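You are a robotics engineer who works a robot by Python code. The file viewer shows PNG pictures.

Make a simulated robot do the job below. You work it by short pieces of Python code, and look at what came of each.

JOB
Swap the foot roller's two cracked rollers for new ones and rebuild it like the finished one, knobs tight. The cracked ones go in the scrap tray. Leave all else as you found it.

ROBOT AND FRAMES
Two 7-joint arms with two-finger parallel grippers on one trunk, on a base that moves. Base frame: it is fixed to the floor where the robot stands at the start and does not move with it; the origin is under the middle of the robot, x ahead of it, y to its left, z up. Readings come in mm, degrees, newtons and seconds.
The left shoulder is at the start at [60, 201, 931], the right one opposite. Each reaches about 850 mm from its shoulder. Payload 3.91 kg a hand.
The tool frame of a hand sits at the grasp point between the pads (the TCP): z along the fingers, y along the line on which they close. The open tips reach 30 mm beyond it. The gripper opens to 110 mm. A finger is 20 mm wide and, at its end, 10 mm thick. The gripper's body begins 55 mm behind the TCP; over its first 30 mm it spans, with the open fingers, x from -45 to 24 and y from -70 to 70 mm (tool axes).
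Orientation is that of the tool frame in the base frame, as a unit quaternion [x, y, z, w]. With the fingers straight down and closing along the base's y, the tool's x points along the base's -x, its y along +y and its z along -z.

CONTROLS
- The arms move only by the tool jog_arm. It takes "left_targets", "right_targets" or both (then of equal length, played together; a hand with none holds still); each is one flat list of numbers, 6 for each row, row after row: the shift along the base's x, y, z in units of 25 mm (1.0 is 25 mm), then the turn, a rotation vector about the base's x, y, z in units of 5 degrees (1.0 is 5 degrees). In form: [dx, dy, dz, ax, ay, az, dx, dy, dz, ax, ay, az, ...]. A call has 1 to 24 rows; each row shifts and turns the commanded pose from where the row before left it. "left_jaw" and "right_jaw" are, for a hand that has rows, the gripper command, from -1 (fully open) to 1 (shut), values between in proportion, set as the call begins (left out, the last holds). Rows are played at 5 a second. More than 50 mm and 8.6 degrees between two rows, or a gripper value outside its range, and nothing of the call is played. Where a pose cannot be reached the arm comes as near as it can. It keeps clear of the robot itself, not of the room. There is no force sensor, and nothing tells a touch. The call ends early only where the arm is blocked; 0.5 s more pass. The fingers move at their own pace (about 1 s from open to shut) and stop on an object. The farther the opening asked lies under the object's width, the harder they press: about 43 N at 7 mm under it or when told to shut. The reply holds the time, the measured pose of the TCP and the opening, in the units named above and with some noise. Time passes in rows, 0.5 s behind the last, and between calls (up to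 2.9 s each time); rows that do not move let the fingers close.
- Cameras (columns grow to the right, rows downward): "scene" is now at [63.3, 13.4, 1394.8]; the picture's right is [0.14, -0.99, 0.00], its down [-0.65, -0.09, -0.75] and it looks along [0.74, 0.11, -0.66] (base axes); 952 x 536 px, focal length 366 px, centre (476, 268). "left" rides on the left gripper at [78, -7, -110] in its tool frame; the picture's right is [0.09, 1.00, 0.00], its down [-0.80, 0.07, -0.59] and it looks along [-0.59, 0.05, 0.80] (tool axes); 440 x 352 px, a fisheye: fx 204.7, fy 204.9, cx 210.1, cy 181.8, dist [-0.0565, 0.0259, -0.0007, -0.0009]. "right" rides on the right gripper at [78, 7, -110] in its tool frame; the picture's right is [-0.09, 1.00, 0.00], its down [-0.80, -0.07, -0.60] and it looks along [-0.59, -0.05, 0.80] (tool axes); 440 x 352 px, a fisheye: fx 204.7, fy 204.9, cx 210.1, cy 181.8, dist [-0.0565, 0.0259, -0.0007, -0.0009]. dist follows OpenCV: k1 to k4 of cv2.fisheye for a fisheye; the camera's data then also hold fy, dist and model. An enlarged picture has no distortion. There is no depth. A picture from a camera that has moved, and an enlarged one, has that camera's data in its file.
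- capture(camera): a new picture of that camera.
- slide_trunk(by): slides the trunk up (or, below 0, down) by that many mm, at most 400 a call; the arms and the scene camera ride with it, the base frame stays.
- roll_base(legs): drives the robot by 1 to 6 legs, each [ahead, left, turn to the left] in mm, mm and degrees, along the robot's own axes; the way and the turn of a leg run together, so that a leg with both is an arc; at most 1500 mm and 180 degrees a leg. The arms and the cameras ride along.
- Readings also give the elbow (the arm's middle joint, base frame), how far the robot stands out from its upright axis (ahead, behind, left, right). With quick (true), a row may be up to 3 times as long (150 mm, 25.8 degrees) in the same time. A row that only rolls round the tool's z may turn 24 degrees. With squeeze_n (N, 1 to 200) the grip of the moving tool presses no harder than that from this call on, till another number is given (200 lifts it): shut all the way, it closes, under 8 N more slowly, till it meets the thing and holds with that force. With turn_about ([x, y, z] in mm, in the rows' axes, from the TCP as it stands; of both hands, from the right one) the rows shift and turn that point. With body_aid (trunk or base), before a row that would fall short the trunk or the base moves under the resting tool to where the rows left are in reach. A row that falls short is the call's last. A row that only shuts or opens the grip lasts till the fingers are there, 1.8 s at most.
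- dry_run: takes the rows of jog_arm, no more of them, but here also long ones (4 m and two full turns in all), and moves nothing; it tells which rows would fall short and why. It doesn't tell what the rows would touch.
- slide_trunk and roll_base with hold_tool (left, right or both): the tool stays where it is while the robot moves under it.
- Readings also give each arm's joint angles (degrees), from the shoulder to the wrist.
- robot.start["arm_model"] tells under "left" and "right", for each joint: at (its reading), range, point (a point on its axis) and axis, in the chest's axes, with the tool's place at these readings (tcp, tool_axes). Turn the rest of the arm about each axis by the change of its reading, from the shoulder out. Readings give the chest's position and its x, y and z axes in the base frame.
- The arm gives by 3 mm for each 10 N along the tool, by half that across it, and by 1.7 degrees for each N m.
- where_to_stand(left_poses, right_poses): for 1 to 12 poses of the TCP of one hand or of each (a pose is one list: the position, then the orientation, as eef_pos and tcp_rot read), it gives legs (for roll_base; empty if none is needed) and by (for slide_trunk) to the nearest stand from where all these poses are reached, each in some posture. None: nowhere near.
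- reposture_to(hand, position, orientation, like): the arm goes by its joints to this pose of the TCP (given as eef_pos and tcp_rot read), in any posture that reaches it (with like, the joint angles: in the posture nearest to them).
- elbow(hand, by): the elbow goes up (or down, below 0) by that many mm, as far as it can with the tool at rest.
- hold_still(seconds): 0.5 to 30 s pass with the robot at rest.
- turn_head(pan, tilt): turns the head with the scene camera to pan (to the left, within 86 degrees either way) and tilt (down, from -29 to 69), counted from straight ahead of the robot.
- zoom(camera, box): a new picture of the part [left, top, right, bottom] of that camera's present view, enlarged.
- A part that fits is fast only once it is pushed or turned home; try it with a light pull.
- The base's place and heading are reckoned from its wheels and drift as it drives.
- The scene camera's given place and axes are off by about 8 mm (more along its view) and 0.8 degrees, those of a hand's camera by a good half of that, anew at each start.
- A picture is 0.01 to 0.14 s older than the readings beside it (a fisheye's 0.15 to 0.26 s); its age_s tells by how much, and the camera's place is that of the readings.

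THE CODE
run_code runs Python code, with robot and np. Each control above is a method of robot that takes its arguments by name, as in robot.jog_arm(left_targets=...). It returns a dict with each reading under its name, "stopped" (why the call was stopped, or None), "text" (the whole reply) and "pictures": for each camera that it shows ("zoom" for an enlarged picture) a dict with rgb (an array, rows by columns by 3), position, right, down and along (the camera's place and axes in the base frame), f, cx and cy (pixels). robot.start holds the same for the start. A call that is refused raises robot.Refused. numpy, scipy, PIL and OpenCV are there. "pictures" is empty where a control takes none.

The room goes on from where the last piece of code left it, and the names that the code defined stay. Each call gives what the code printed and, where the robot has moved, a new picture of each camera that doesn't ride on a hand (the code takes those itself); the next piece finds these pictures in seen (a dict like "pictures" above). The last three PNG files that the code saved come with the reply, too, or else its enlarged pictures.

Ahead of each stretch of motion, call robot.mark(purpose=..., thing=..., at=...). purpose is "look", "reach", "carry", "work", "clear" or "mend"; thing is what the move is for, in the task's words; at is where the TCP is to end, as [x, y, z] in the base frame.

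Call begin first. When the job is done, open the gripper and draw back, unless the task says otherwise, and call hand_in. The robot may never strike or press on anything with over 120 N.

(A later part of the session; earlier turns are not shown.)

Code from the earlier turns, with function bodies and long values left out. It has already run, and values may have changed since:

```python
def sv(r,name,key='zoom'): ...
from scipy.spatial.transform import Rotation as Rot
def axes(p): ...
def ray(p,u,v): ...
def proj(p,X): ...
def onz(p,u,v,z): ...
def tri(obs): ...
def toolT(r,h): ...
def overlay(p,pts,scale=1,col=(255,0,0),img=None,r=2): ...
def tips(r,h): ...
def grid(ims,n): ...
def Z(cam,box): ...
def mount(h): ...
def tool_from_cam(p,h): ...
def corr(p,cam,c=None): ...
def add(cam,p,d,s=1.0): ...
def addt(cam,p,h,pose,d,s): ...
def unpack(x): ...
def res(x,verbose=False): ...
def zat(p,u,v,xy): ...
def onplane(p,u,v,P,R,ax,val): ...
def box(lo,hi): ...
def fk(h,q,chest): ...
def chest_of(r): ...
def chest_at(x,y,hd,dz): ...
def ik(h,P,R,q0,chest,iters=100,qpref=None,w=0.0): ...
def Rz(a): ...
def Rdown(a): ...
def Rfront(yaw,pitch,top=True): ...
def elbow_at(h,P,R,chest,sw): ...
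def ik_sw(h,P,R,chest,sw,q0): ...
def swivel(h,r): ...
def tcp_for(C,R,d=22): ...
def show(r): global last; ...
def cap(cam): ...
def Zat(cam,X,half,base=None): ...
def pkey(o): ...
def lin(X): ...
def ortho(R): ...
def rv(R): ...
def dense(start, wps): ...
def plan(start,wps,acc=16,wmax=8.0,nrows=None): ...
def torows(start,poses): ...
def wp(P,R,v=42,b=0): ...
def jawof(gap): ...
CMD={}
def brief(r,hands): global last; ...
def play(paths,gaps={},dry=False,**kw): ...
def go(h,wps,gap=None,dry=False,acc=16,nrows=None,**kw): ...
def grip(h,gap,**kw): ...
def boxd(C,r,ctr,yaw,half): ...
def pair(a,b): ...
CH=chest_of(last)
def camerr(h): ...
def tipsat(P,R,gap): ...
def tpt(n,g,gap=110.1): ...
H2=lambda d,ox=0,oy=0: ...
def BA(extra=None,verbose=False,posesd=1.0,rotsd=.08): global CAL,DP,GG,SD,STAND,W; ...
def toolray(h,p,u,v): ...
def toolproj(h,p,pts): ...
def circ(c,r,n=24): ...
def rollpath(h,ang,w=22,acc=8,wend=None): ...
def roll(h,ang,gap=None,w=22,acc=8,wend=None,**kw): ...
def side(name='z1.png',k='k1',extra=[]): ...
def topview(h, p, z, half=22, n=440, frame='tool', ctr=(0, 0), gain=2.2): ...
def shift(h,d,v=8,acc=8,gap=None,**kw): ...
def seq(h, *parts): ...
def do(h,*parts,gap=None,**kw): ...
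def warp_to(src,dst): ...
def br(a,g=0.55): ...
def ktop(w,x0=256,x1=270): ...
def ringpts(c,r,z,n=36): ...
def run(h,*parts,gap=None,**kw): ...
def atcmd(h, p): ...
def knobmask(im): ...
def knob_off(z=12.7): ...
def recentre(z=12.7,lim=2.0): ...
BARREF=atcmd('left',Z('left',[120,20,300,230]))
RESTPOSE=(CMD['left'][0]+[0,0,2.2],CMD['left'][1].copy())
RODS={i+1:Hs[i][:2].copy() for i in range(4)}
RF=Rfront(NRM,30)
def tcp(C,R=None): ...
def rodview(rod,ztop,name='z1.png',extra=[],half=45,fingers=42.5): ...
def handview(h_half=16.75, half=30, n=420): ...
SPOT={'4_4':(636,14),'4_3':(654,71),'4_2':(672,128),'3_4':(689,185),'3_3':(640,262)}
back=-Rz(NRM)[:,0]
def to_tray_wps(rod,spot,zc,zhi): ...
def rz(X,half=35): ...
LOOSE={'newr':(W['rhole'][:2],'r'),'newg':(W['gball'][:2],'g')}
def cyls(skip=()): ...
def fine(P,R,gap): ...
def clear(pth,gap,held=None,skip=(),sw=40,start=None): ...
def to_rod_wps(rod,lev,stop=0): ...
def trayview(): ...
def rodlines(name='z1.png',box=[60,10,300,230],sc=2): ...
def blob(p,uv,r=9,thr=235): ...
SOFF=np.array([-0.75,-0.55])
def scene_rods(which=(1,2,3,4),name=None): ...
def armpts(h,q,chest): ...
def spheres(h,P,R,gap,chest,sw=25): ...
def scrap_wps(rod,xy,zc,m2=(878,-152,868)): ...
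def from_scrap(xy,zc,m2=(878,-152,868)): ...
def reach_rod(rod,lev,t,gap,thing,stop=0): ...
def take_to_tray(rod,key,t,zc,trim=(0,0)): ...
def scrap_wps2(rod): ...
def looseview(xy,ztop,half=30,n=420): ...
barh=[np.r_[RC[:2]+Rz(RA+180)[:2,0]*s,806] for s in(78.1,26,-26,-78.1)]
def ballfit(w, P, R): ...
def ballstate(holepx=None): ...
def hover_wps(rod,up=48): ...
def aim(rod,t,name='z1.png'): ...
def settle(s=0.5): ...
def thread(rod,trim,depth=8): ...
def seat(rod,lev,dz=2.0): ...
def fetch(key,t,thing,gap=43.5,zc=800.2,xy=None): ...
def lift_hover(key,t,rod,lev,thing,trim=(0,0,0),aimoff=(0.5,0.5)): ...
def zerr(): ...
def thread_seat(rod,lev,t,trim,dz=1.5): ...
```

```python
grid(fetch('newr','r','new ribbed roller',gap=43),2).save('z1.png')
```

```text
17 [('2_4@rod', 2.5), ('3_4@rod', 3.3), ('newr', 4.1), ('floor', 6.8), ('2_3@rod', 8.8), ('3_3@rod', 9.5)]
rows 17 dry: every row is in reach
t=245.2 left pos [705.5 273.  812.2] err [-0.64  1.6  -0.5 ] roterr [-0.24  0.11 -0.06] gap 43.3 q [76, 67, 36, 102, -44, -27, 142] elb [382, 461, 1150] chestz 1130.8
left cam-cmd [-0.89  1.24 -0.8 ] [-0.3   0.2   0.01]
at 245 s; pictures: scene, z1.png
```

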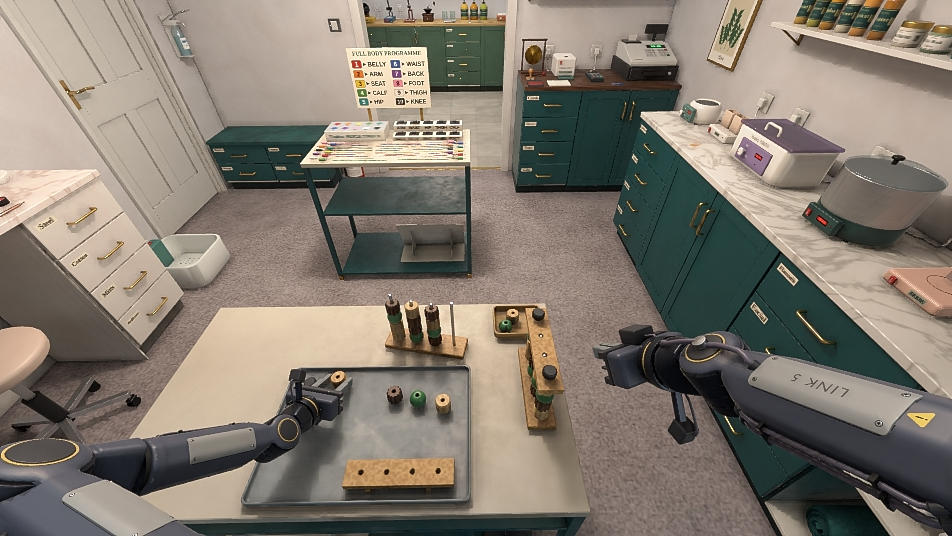

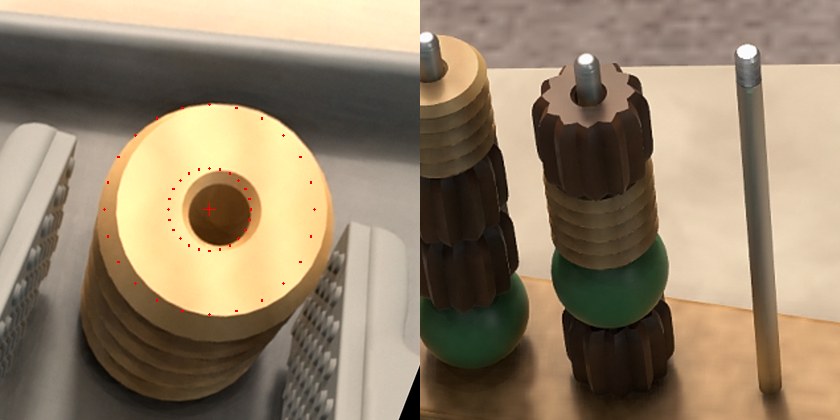

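```python
lift_hover('newr','r',4,1,'new ribbed roller onto the right rod',trim=(0.3,-1.4,0),aimoff=(0.5,0.5))
```

```text
t=246.2 left pos [706.8 271.  812.3] err [ 0.78  1.02 -0.4 ] roterr [ 0.02  0.08 -0.05] gap 34.2 q [75, 67, 35, 102, -44, -28, 142] elb [389, 464, 1154] chestz 1132.2
18 [('k1', 18.8), ('k4', 24.9), ('rod4', 33.1), ('rod3', 56.9), ('3_4@rod', 58.7), ('2_4@rod', 64.0)]
rows 18 dry: every row is in reach
t=249.9 left pos [ 785.6  -16.9 1021.2] err [-1.3   0.48 -0.3 ] roterr [-0.07  0.19 -0.11] gap 34.1 q [16, 47, 26, 102, 33, -36, 117] elb [495, 244, 1325] chestz 1130.9
left cam-cmd [-0.56  1.21 -0.42] [0.05 0.17 0.05]
rod 2 seen minus model (fwd,left) [2.91 0.99]
hand offset from model (0.5, 0.5)
at 250 s; pictures: scene, z1.png
```

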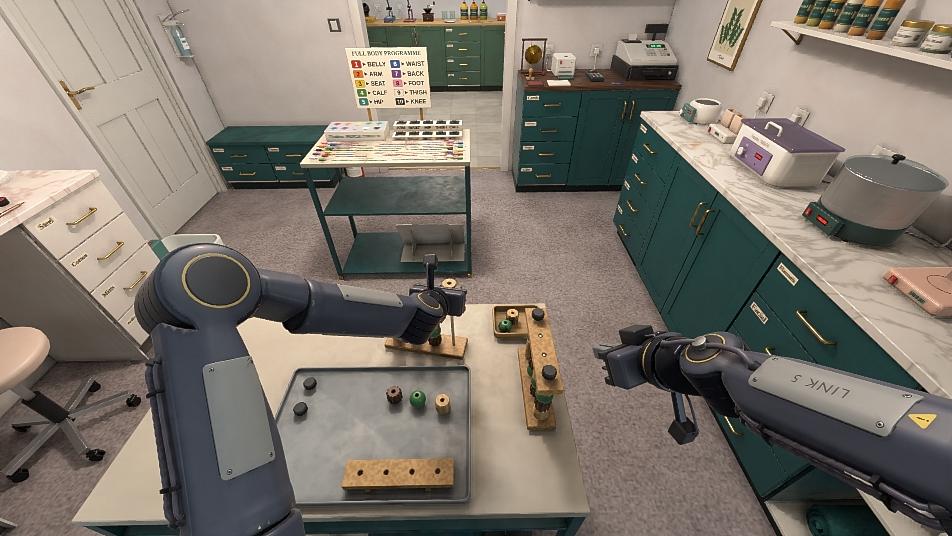

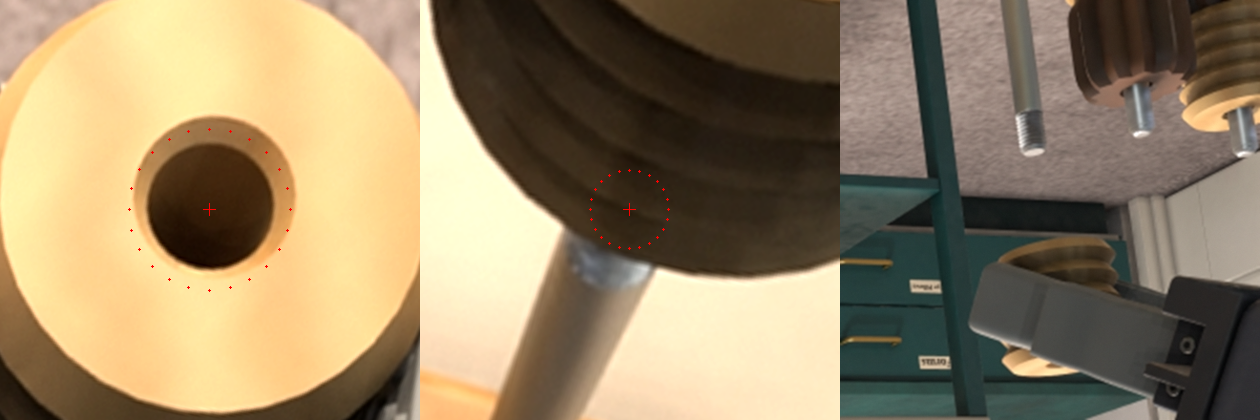

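```python
thread_seat(4,1,'r',(1.0,0.0),1.2)
```

```text
t=252.0 left pos [787.8 -18.4 978.9] err [-0.05 -0.72 -0.6 ] roterr [-0.07  0.19 -0.11] gap 34.1 q [18, 54, 27, 101, 26, -39, 120] elb [516, 245, 1291] chestz 1130.9
z err -0.9 slip px 0 0 0.98
t=254.7 left pos [788.1 -14.8 826.1] err [0.25 2.88 0.9 ] roterr [-0.02  0.18  0.04] gap 34.1 q [25, 77, 25, 91, 5, -46, 128] elb [555, 241, 1157] chestz 1132.7
left cam-cmd [-1.14  1.96 -0.13] [-0.04  0.22  0.01]
{1: array([850.29, 126.95])}
at 255 s; pictures: scene, z1.png
```

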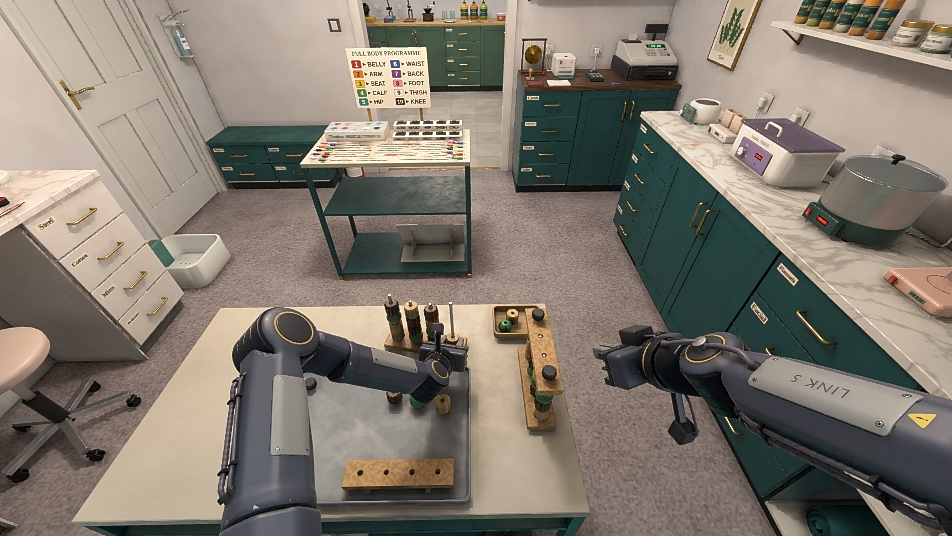

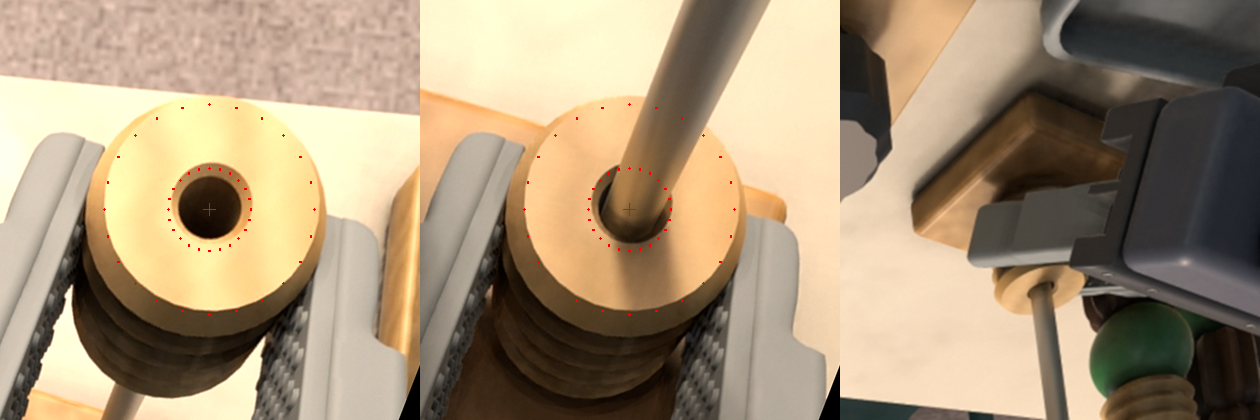

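```python
for k in RODS: RODS[k]=RODS[k]+[0.3,1.1]
LOOSE['4_2']=(np.array(SPOT['4_2'])-back[:2]*1.0+[0,-0.6],'d')
ims=fetch('4_2','d','dark roller for the right rod',gap=42.5); sr=scene_rods(); print(sr); RODS.update(sr)
grid(ims,2).save('z1.png')
```

```text
15 [('3_2@rod', 2.0), ('4_1@rod', 3.2), ('4_2', 3.5), ('3_1@rod', 3.6), ('floor', 6.8), ('board', 7.7)]
rows 15 dry: every row is in reach
t=258.4 left pos [654.6 133.7 813.8] err [-0.16  0.96  1.1 ] roterr [-0.08  0.19  0.14] gap 43.2 q [51, 69, 19, 118, -23, -57, 135] elb [487, 377, 1167] chestz 1131.8
left cam-cmd [0.05 1.07 0.17] [0.05 0.18 0.03]
{1: array([850.49, 126.9 ]), 2: array([835.44,  76.98]), 3: array([820.63,  27.26]), 4: array([805.83, -22.56])}
at 258 s; pictures: scene, z1.png
```

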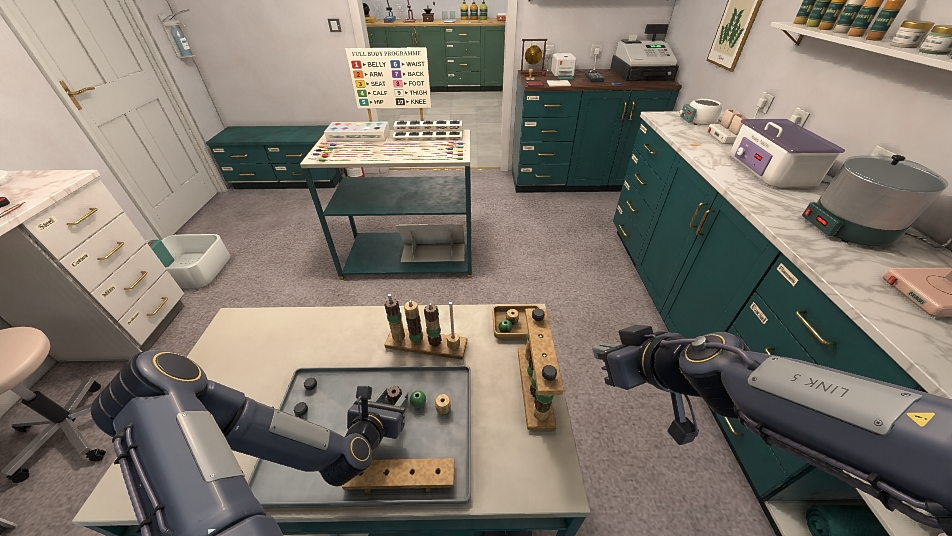

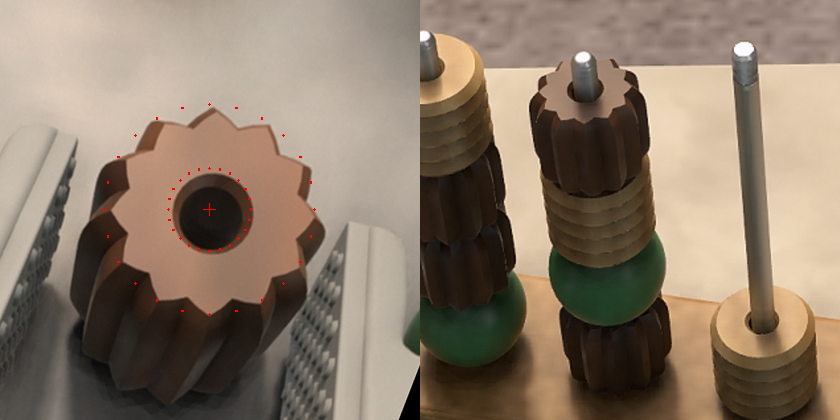

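```python
lift_hover('4_2','d',4,2,'dark roller onto the right rod',aimoff=(0.8,0.2))
```

```text
t=259.7 left pos [653.  135.6 813.1] err [-1.76  2.86  0.4 ] roterr [-0.06 -0.07  0.04] gap 35.3 q [51, 69, 19, 118, -23, -58, 135] elb [489, 380, 1164] chestz 1131.8
16 [('4_3', 11.7), ('bar', 31.0), ('rod4', 33.1), ('rod3', 56.8), ('3_4@rod', 63.5), ('4_4', 70.1)]
rows 16 dry: every row is in reach
t=263.0 left pos [ 789.2  -16.4 1022. ] err [0.74 0.57 0.5 ] roterr [-0.06 -0.07  0.04] gap 35.3 q [16, 47, 26, 102, 33, -36, 117] elb [499, 242, 1324] chestz 1130.4
left cam-cmd [ 0.87 -0.15 -0.36] [ 0.01  0.11 -0.03]
rod 2 seen minus model (fwd,left) [0.12 0.57]
hand offset from model (0.8, 0.2)
at 263 s; pictures: scene, z1.png
```

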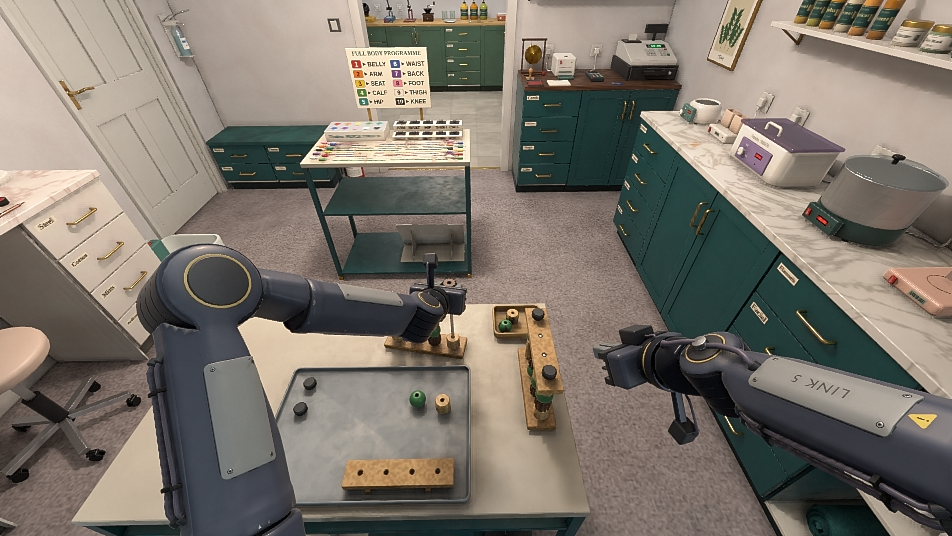

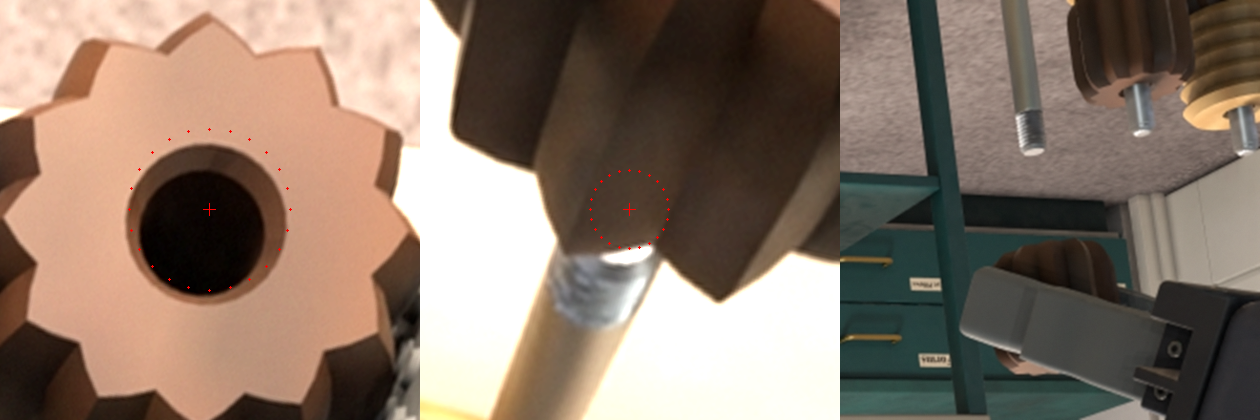

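```python
thread_seat(4,2,'d',(-0.1,-0.3),1.8)
```

```text
t=264.7 left pos [787.4 -16.6 979. ] err [-0.87  0.63 -0.5 ] roterr [-0.06 -0.07  0.04] gap 35.3 q [18, 54, 27, 101, 26, -40, 120] elb [514, 248, 1290] chestz 1130.4
z err -0.8 slip px 0 0 0.93
t=267.1 left pos [786.6 -16.4 860.7] err [-1.67  0.83  0.7 ] roterr [-0.1  -0.06 -0.11] gap 35.3 q [23, 72, 26, 94, 9, -46, 127] elb [552, 247, 1188] chestz 1130.7
left cam-cmd [ 0.08  0.18 -1.08] [-0.04  0.05 -0.03]
{1: array([850.22, 126.51])}
at 267 s; pictures: scene, z1.png
```

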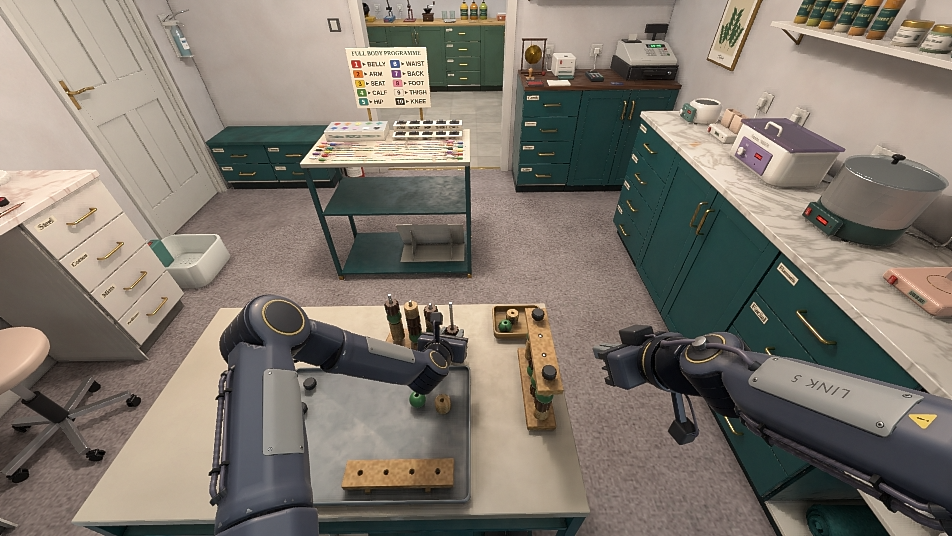

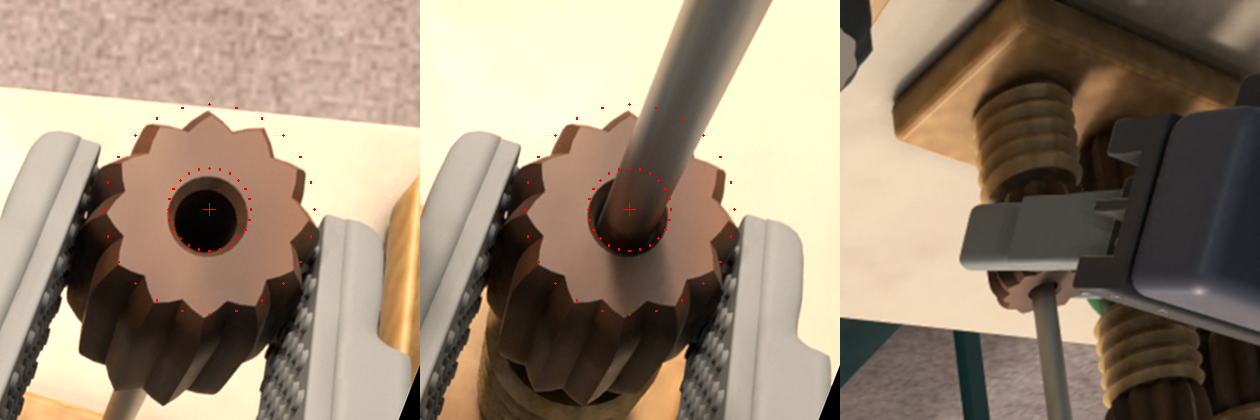

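```python
P,R=CMD['left']; xy=np.array(SPOT['4_3'])+[0.3,1.0]
wps=[wp(P-RF[:,2]*30,RF,v=16),wp(P-RF[:,2]*58,RF,v=30,b=20),wp(tcp([*xy,864]),RF,b=22,v=36),wp(tcp([*xy,838]),RF,v=12)]
pth=seq('left',('hold',1),('wps',wps,8),('hold',1)); c=clear(pth,42.5); print(len(pth),c); assert c[0][1]>0.5
robot.mark(purpose='reach',thing='green roller for the right rod',at=tcp([*xy,800]).round().tolist())
run('left',('hold',1),('wps',wps,8),('hold',1),gap=42.5); camerr('left')
sr=scene_rods(); print(sr); RODS.update(sr)
t=Zat('scene',[*xy,810],30); ct=corr(t,'scene')
grid([looseview(xy,817.2),overlay(ct,circ([*(xy-SOFF),817.2],5.75),420/536,r=1).crop((163,0,583,420))],2).save('z1.png')
```

```text
13 [('3_2@rod', 1.6), ('4_2@rod', 3.4), ('3_3@rod', 3.7), ('3_1@rod', 9.7), ('4_1@rod', 10.0), ('4_3', 10.7)]
rows 13 dry: every row is in reach
t=270.2 left pos [634.7  79.6 852.9] err [-1.4   1.96  2.4 ] roterr [-0.15  0.04 -0.02] gap 42.4 q [40, 66, 20, 126, -11, -66, 134] elb [515, 334, 1190] chestz 1130.5
left cam-cmd [-0.68  1.57  1.83] [-0.15  0.09  0.07]
{1: array([850.65, 127.54]), 2: array([835.23,  77.67]), 3: array([820.13,  28.12]), 4: array([804.94, -21.55])}
at 270 s; pictures: scene, z1.png
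```

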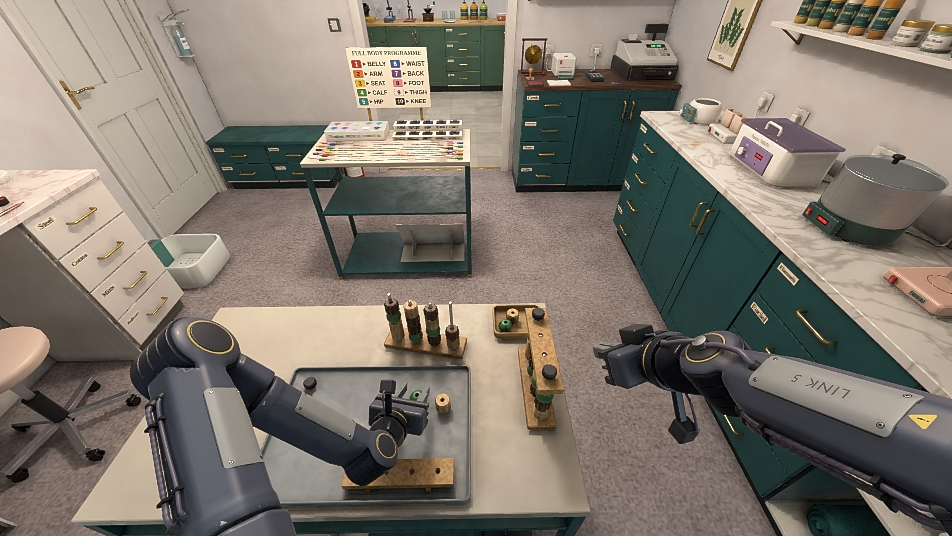

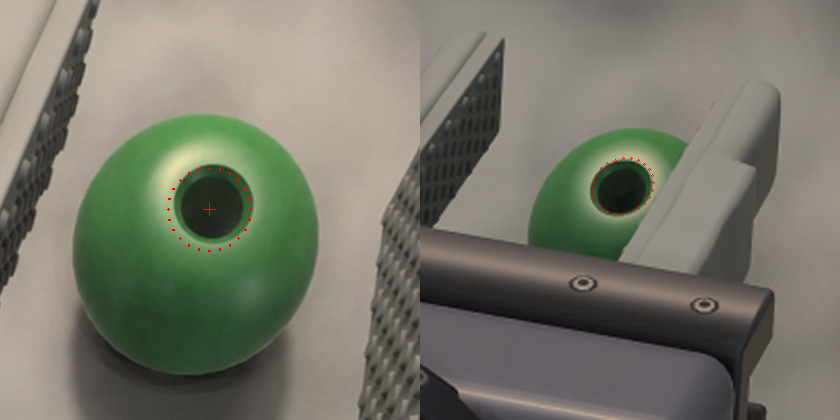

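```python
do('left',('wps',[wp(tcp([xy[0]+1.0,xy[1]-0.5,799.6]),RF,v=14)],6),('hold',2),gap=48); camerr('left')
i1,off=ballstate(); i1.save('z1.png')
```

```text
t=271.6 left pos [636.5  78.  815.2] err [-0.6   0.86  3.1 ] roterr [-0.15  0.04 -0.02] gap 48.6 q [41, 73, 18, 121, -15, -67, 134] elb [522, 334, 1153] chestz 1130.5
left cam-cmd [0.13 0.6  1.85] [-0.11  0.16 -0.  ]
ball centre off (fwd,left,up) [ 1.77  0.07 -4.76] fit 0.17
at 272 s; pictures: scene, z1.png
```

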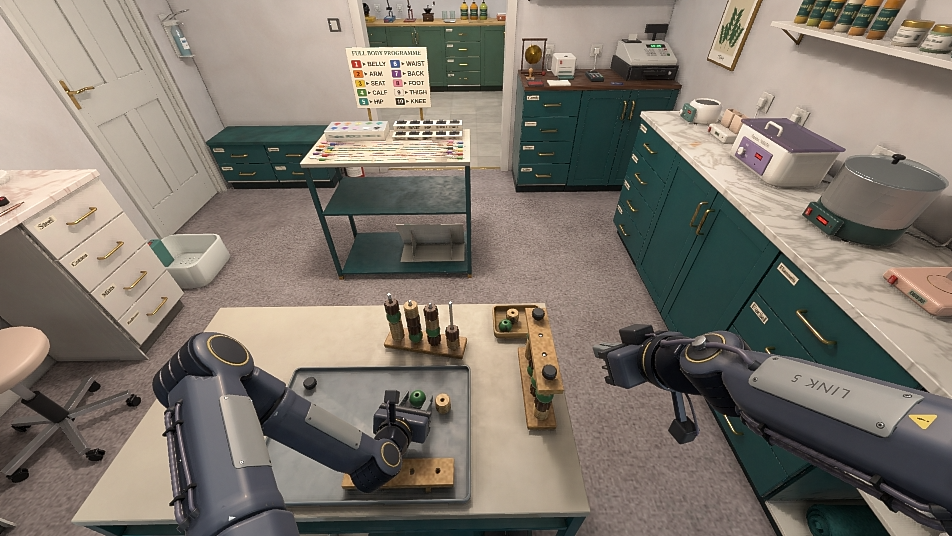

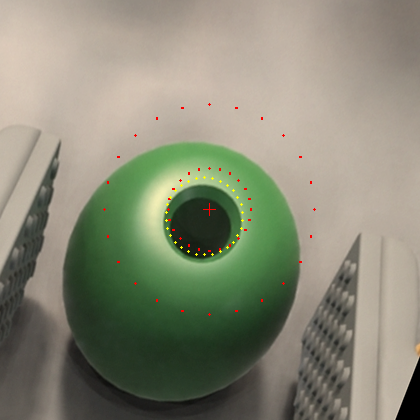

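```python
lift_hover('4_3','g',4,3,'green roller onto the right rod',trim=(0,0,-2),aimoff=(0.6,-0.2))
i1,off=ballstate(); i1.save('z2.png')
```

```text
t=272.7 left pos [636.1  78.4 812.2] err [-1.    1.26  2.1 ] roterr [-0.12  0.2  -0.02] gap 37.4 q [41, 73, 18, 121, -15, -67, 134] elb [523, 329, 1148] chestz 1130.5
15 [('4_4', 12.8), ('bar', 20.7), ('rod4', 33.1), ('rod3', 56.5), ('3_4@rod', 64.7), ('3_3@rod', 84.6)]
rows 15 dry: every row is in reach
t=275.8 left pos [ 787.9  -15.4 1021.7] err [0.65 0.88 0.2 ] roterr [-0.18 -0.21 -0.02] gap 37.2 q [17, 48, 28, 102, 34, -36, 116] elb [493, 250, 1317] chestz 1130.1
left cam-cmd [1.94 0.28 0.36] [-0.17 -0.15 -0.01]
rod 2 seen minus model (fwd,left) [-0.45 -0.44]
hand offset from model (0.6, -0.2)
ball centre off (fwd,left,up) [ 2.79 -0.26 -3.46] fit 0.26
at 276 s; pictures: scene, z1.png, z2.png
```

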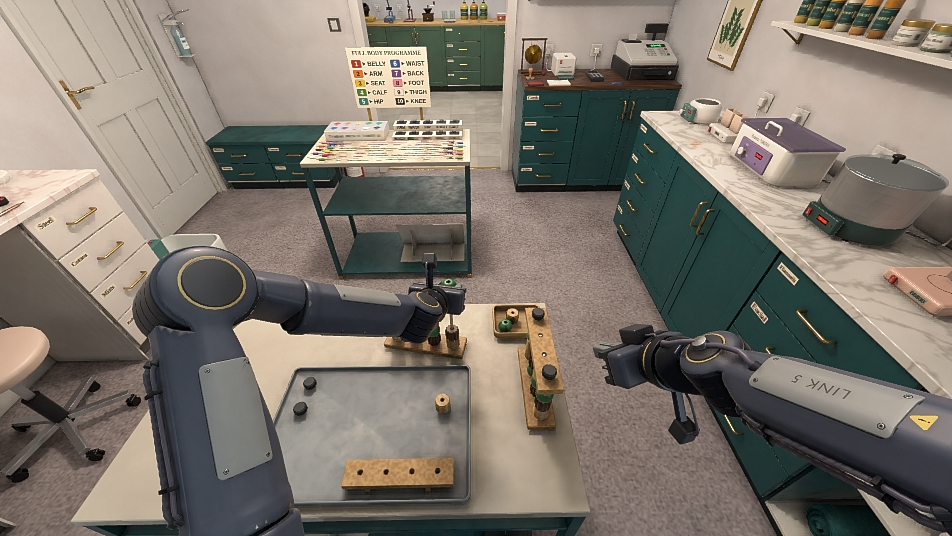

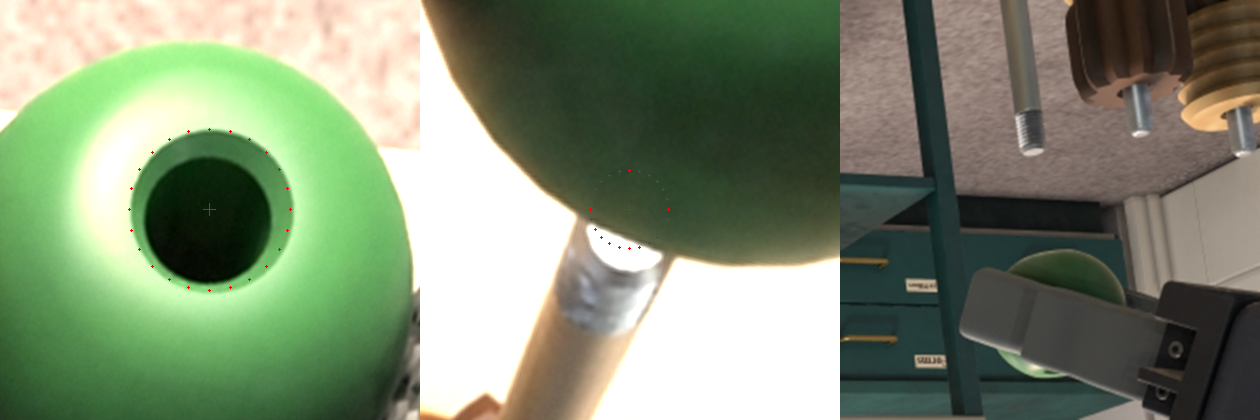

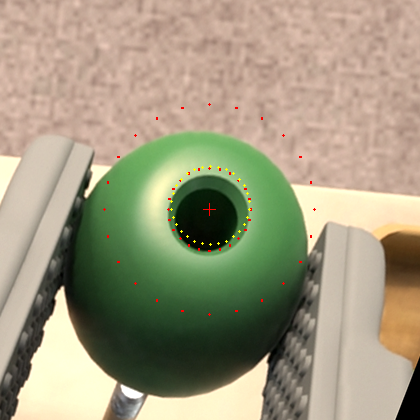

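```python
thread_seat(4,3,'g',(-1.5,-0.1),1.8)
```

```text
t=277.9 left pos [788.  -16.3 981.9] err [ 2.21 -0.37  2.4 ] roterr [-0.2  -0.31 -0.01] gap 37.2 q [19, 53, 28, 102, 26, -40, 120] elb [515, 252, 1292] chestz 1130.7
z err 2.1 slip px 0 0 0.92
t=279.8 left pos [785.9 -17.5 894.2] err [ 0.11 -1.57  0.  ] roterr [-0.3  -0.29 -0.07] gap 37.2 q [23, 67, 27, 98, 13, -45, 124] elb [545, 250, 1215] chestz 1130.7
left cam-cmd [-0.58 -0.04  0.32] [-0.14 -0.12 -0.06]
{1: array([850.17, 125.73])}
at 280 s; pictures: scene, z1.png
```

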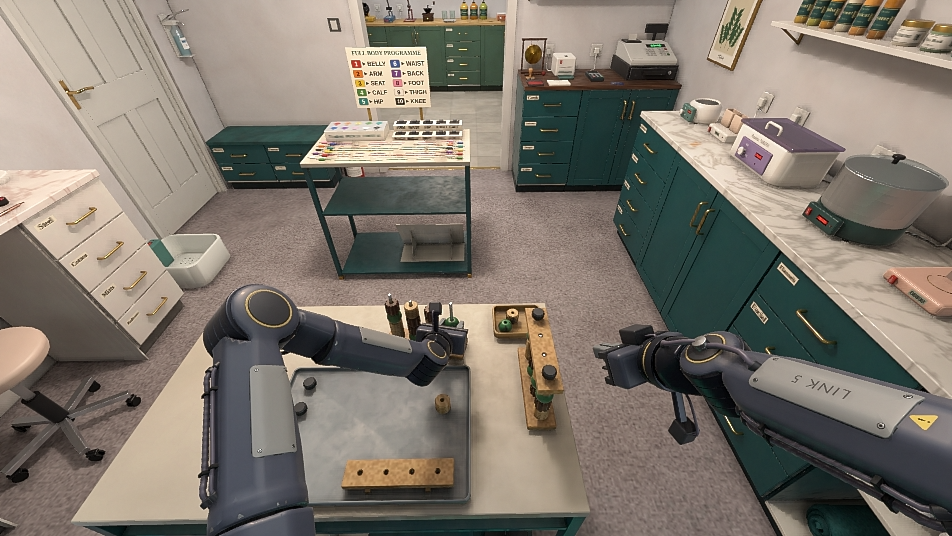

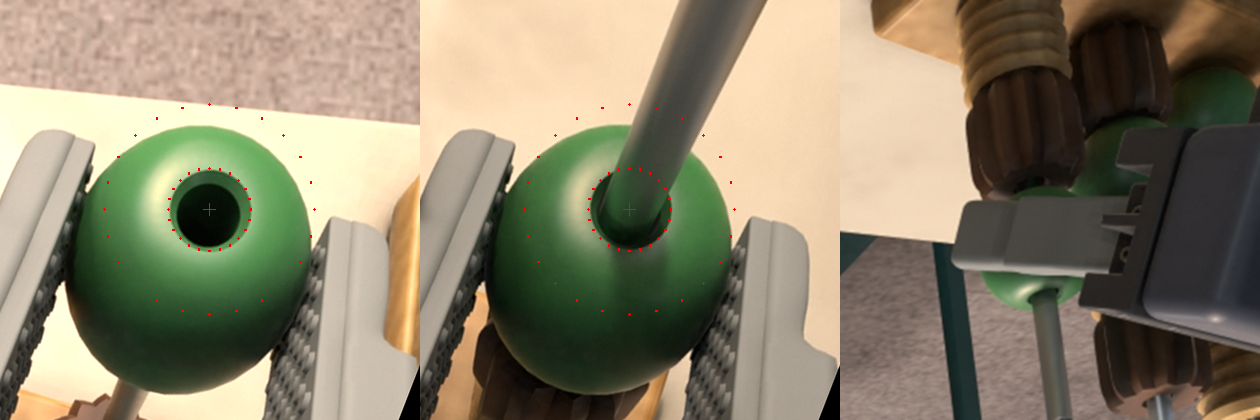

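```python
ims=fetch('4_4','r','last ribbed roller for the right rod',gap=43.5,zc=799.6); sr=scene_rods(); print(sr); RODS.update(sr)
grid(ims,2).save('z1.png')
```

```text
15 [('4_3@rod', 2.3), ('3_3@rod', 3.1), ('3_4@rod', 3.6), ('4_4', 4.4), ('floor', 6.2), ('3_2@rod', 9.0)]
rows 15 dry: every row is in reach
t=283.2 left pos [614.9  20.8 812.9] err [-2.9   1.16  0.8 ] roterr [-0.2  -0.05 -0.17] gap 43.5 q [31, 79, 19, 121, -7, -76, 133] elb [548, 276, 1135] chestz 1130.6
left cam-cmd [0.46 0.07 1.55] [-0.17 -0.03 -0.22]
{1: array([850.27, 126.15]), 2: array([834.2 ,  76.57]), 3: array([818.29,  27.19]), 4: array([802.4 , -22.23])}
at 283 s; pictures: scene, z1.png
```

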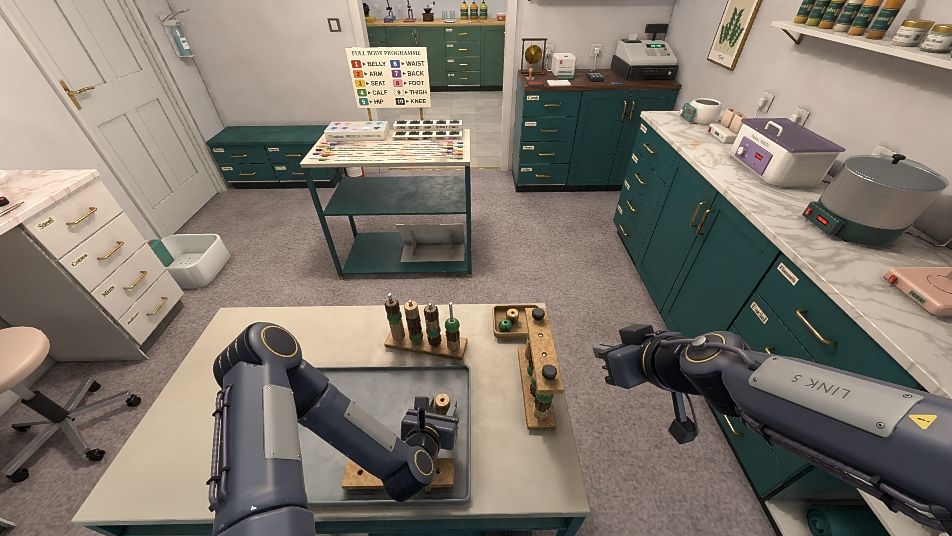

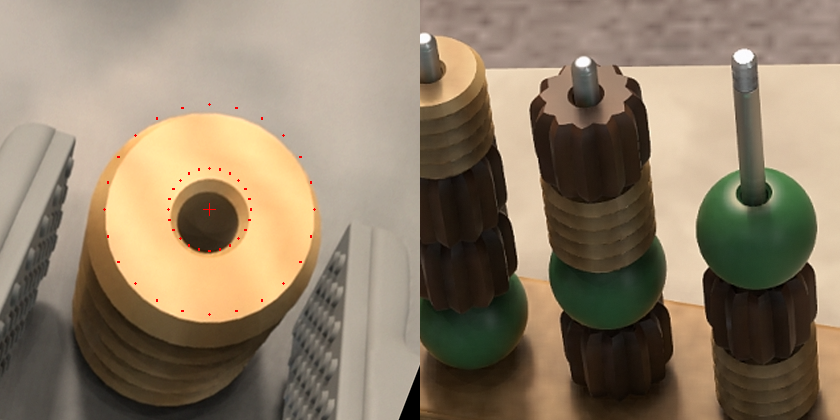

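```python
lift_hover('4_4','r',4,4,'ribbed roller onto the right rod',aimoff=(0.5,0.0))
```

```text
t=284.3 left pos [614.5  20.9 813.3] err [-3.3   1.26  1.2 ] roterr [-0.29  0.06 -0.23] gap 33.8 q [31, 79, 19, 122, -7, -76, 133] elb [548, 276, 1135] chestz 1130.6
15 [('bar', 17.5), ('rod4', 33.1), ('rod3', 57.0), ('3_4@rod', 64.6), ('4_3@rod', 78.4), ('rod2', 90.3)]
rows 15 dry: every row is in reach
t=287.4 left pos [ 785.9  -16.8 1021.5] err [ 1.23 -0.06  0.  ] roterr [-0.21  0.31 -0.08] gap 33.8 q [19, 48, 30, 103, 34, -38, 114] elb [499, 253, 1317] chestz 1132.2
left cam-cmd [ 0.78 -0.63  1.24] [-0.21  0.11 -0.22]
rod 2 seen minus model (fwd,left) [0.46 1.83]
hand offset from model (0.5, 0.0)
at 287 s; pictures: scene, z1.png
```

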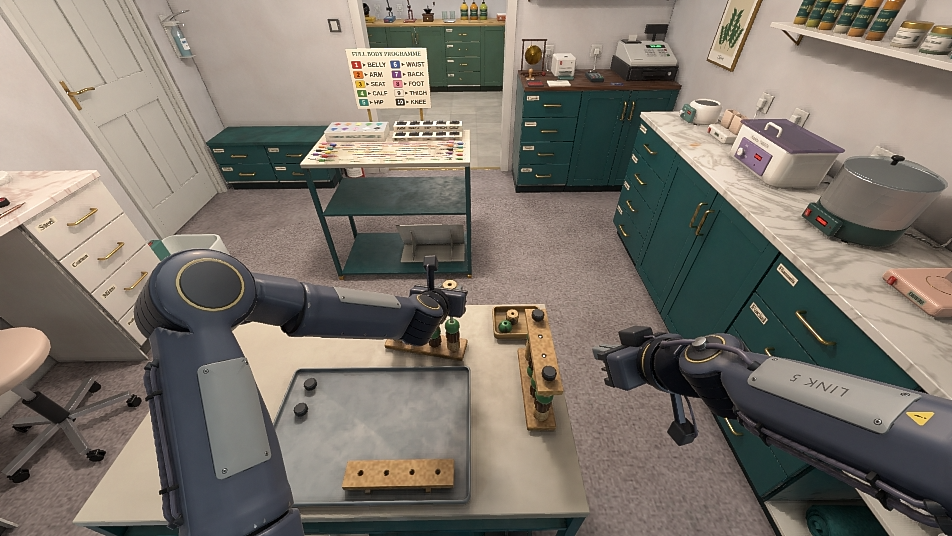

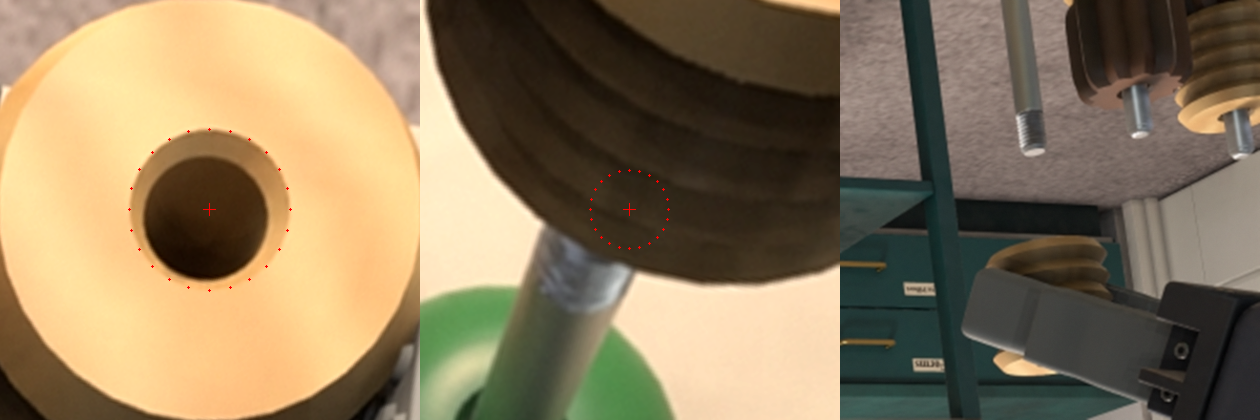

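```python
thread_seat(4,4,'r',(-0.4,1.2),1.6)
```

```text
t=289.4 left pos [783.8 -16.2 979.1] err [-0.85 -0.73 -0.4 ] roterr [-0.34  0.07 -0.14] gap 33.8 q [22, 55, 31, 102, 26, -41, 118] elb [516, 261, 1284] chestz 1132.2
z err -0.4 slip px 0 -1 0.94
t=290.9 left pos [785.2 -16.1 929.8] err [ 0.55 -0.63  1.6 ] roterr [-0.29  0.06 -0.23] gap 33.8 q [24, 62, 30, 100, 18, -44, 120] elb [536, 261, 1240] chestz 1132.2
left cam-cmd [ 1.64 -0.38  1.75] [-0.24  0.12 -0.34]
{1: array([850.27, 126.24])}
at 291 s; pictures: scene, z1.png
```

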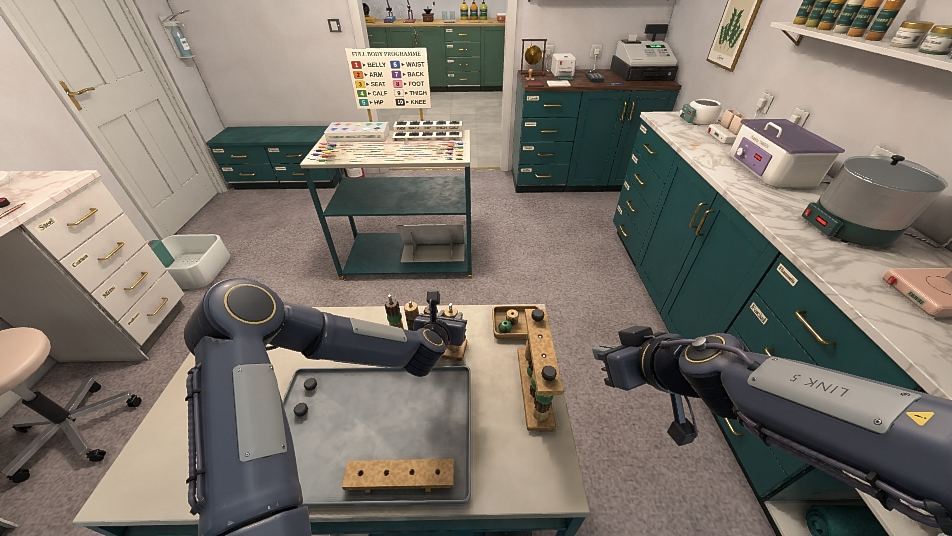

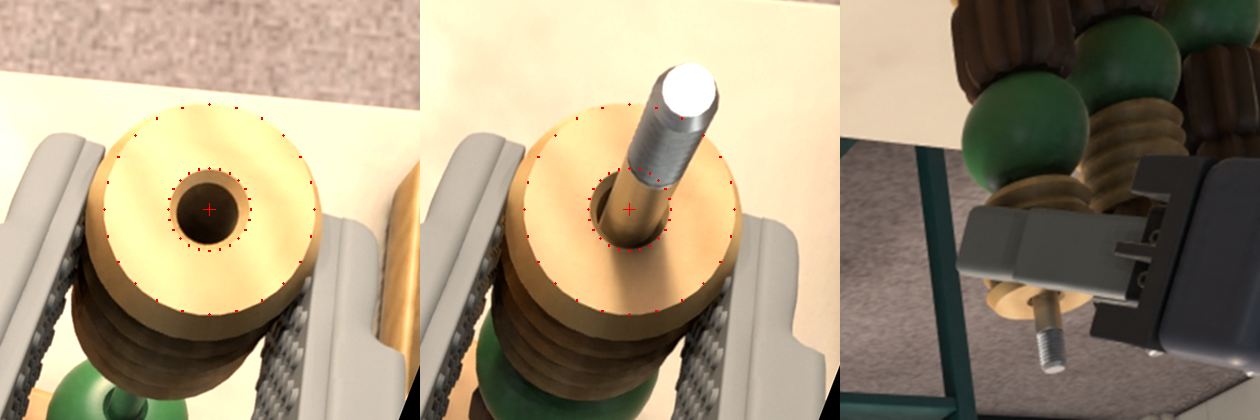

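```python
P,R=CMD['left']; Pb=P-RF[:,2]*88
Pt=np.r_[RESTPOSE[0][:2],905]; Rt=RESTPOSE[1]
q0,_,_=ik_sw('left',Pb,RF,CH,40,last['left_joint angles']); q1,d,E=ik_sw('left',Pt,Rt,CH,30,[19,35,18,125,-60,35,-30]); print(q0,q1)
pth=[fk('left',q0+t*(q1-q0),CH)[:2] for t in np.linspace(0,1,25)]; c=clear(pth,60,start=pth[0],sw=35); print(c); assert c[0][1]>25
robot.mark(purpose='reach',thing='top bar on its rests',at=RESTPOSE[0].round().tolist())
run('left',('hold',1),('wps',[wp(P-RF[:,2]*28,RF,v=16),wp(Pb,RF,v=32)],10),gap=43)
r=robot.reposture_to(hand='left',position=Pt.tolist(),orientation=Rot.from_matrix(Rt).as_quat().tolist(),like=q1.tolist())
CMD['left']=(Pt.copy(),Rt.copy()); brief(r,['left']); camerr('left')
sr=scene_rods(name='z1.png'); print(sr); RODS.update(sr)
w=atcmd('left',Z('left',[120,40,300,230])); overlay(corr(w,'left'),barh,1.5).save('z2.png')
```

```text
[ 20.98  49.    25.99 117.84  18.31 -48.98 129.98] [ 19.18  34.34  17.78 130.61 -66.31  32.99 -23.72]
[('3_4@rod', 58.8), ('4_4@rod', 59.2), ('rod4', 59.3), ('rod3', 64.9), ('bar', 66.1), ('3_3@rod', 78.3)]
rows 8 dry: every row is in reach
t=293.6 left pos [711.5   6.9 973.1] err [-0.35 -0.17  0.9 ] roterr [-0.05  0.03  0.03] gap 42.8 q [26, 51, 33, 118, 20, -51, 124] elb [501, 284, 1291] chestz 1132.7
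t=297.0 left pos [494.2 109.5 905.4] err [0.7  1.58 0.4 ] roterr [ 0.    0.   -0.36] gap 42.8 q [17, 34, 16, 131, -65, 32, -25] elb [440, 266, 1377] chestz 1132.2
left cam-cmd [0.97 0.34 0.47] [-0.12  0.18 -0.29]
{1: array([850.38, 126.46]), 2: array([834.37,  76.86]), 3: array([818.48,  27.49]), 4: array([802.7 , -21.95])}
at 297 s; pictures: scene, z1.png, z2.png
```

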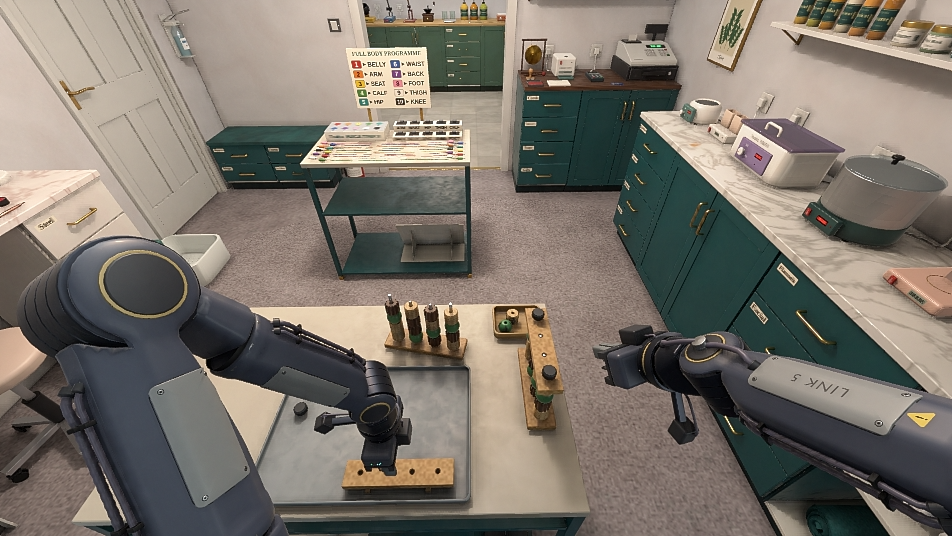

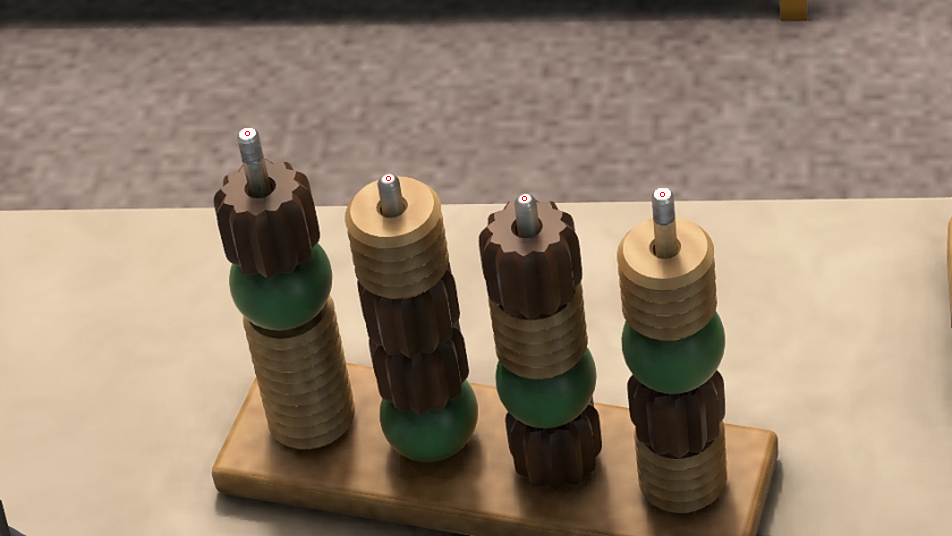

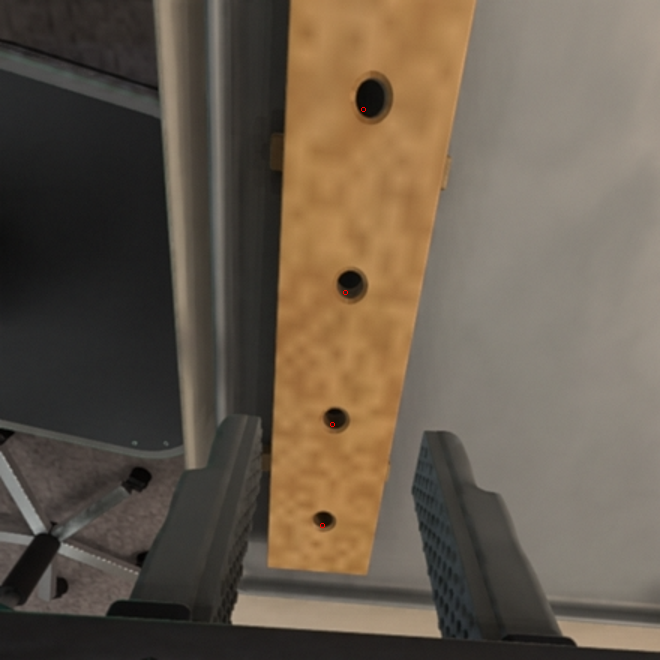

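```python
do('left',('wps',[wp([RESTPOSE[0][0]+0.3,RESTPOSE[0][1],822.0],Rt,v=16)],7),('hold',2),gap=66); camerr('left')
wb=atcmd('left',Z('left',[120,20,300,230]))
def barholes(w,guess,z):
    # centres of the holes' outer rims, in the tool frame, on the plane z of the tool
    out=[]; ims=[]
    for g in guess:
        im=topview('left',w,z,half=12,n=240,ctr=g,gain=1.0); ims.append(im)
    return grid(ims,len(ims))
G3=[(78.1,0),(26,0),(-26,0)]
grid([barholes(BARREF,G3,15.8),barholes(wb,G3,15.8)],1).save('z1.png')
```

```text
t=299.0 left pos [494.9 107.7 820.3] err [ 1.1  -0.22 -1.7 ] roterr [-0.15  0.17  0.12] gap 65.9 q [14, 50, 5, 127, -93, 23, 0] elb [506, 233, 1311] chestz 1132.8
left cam-cmd [ 0.87  1.37 -0.63] [-0.05  0.13  0.21]
at 299 s; pictures: scene, z1.png
```

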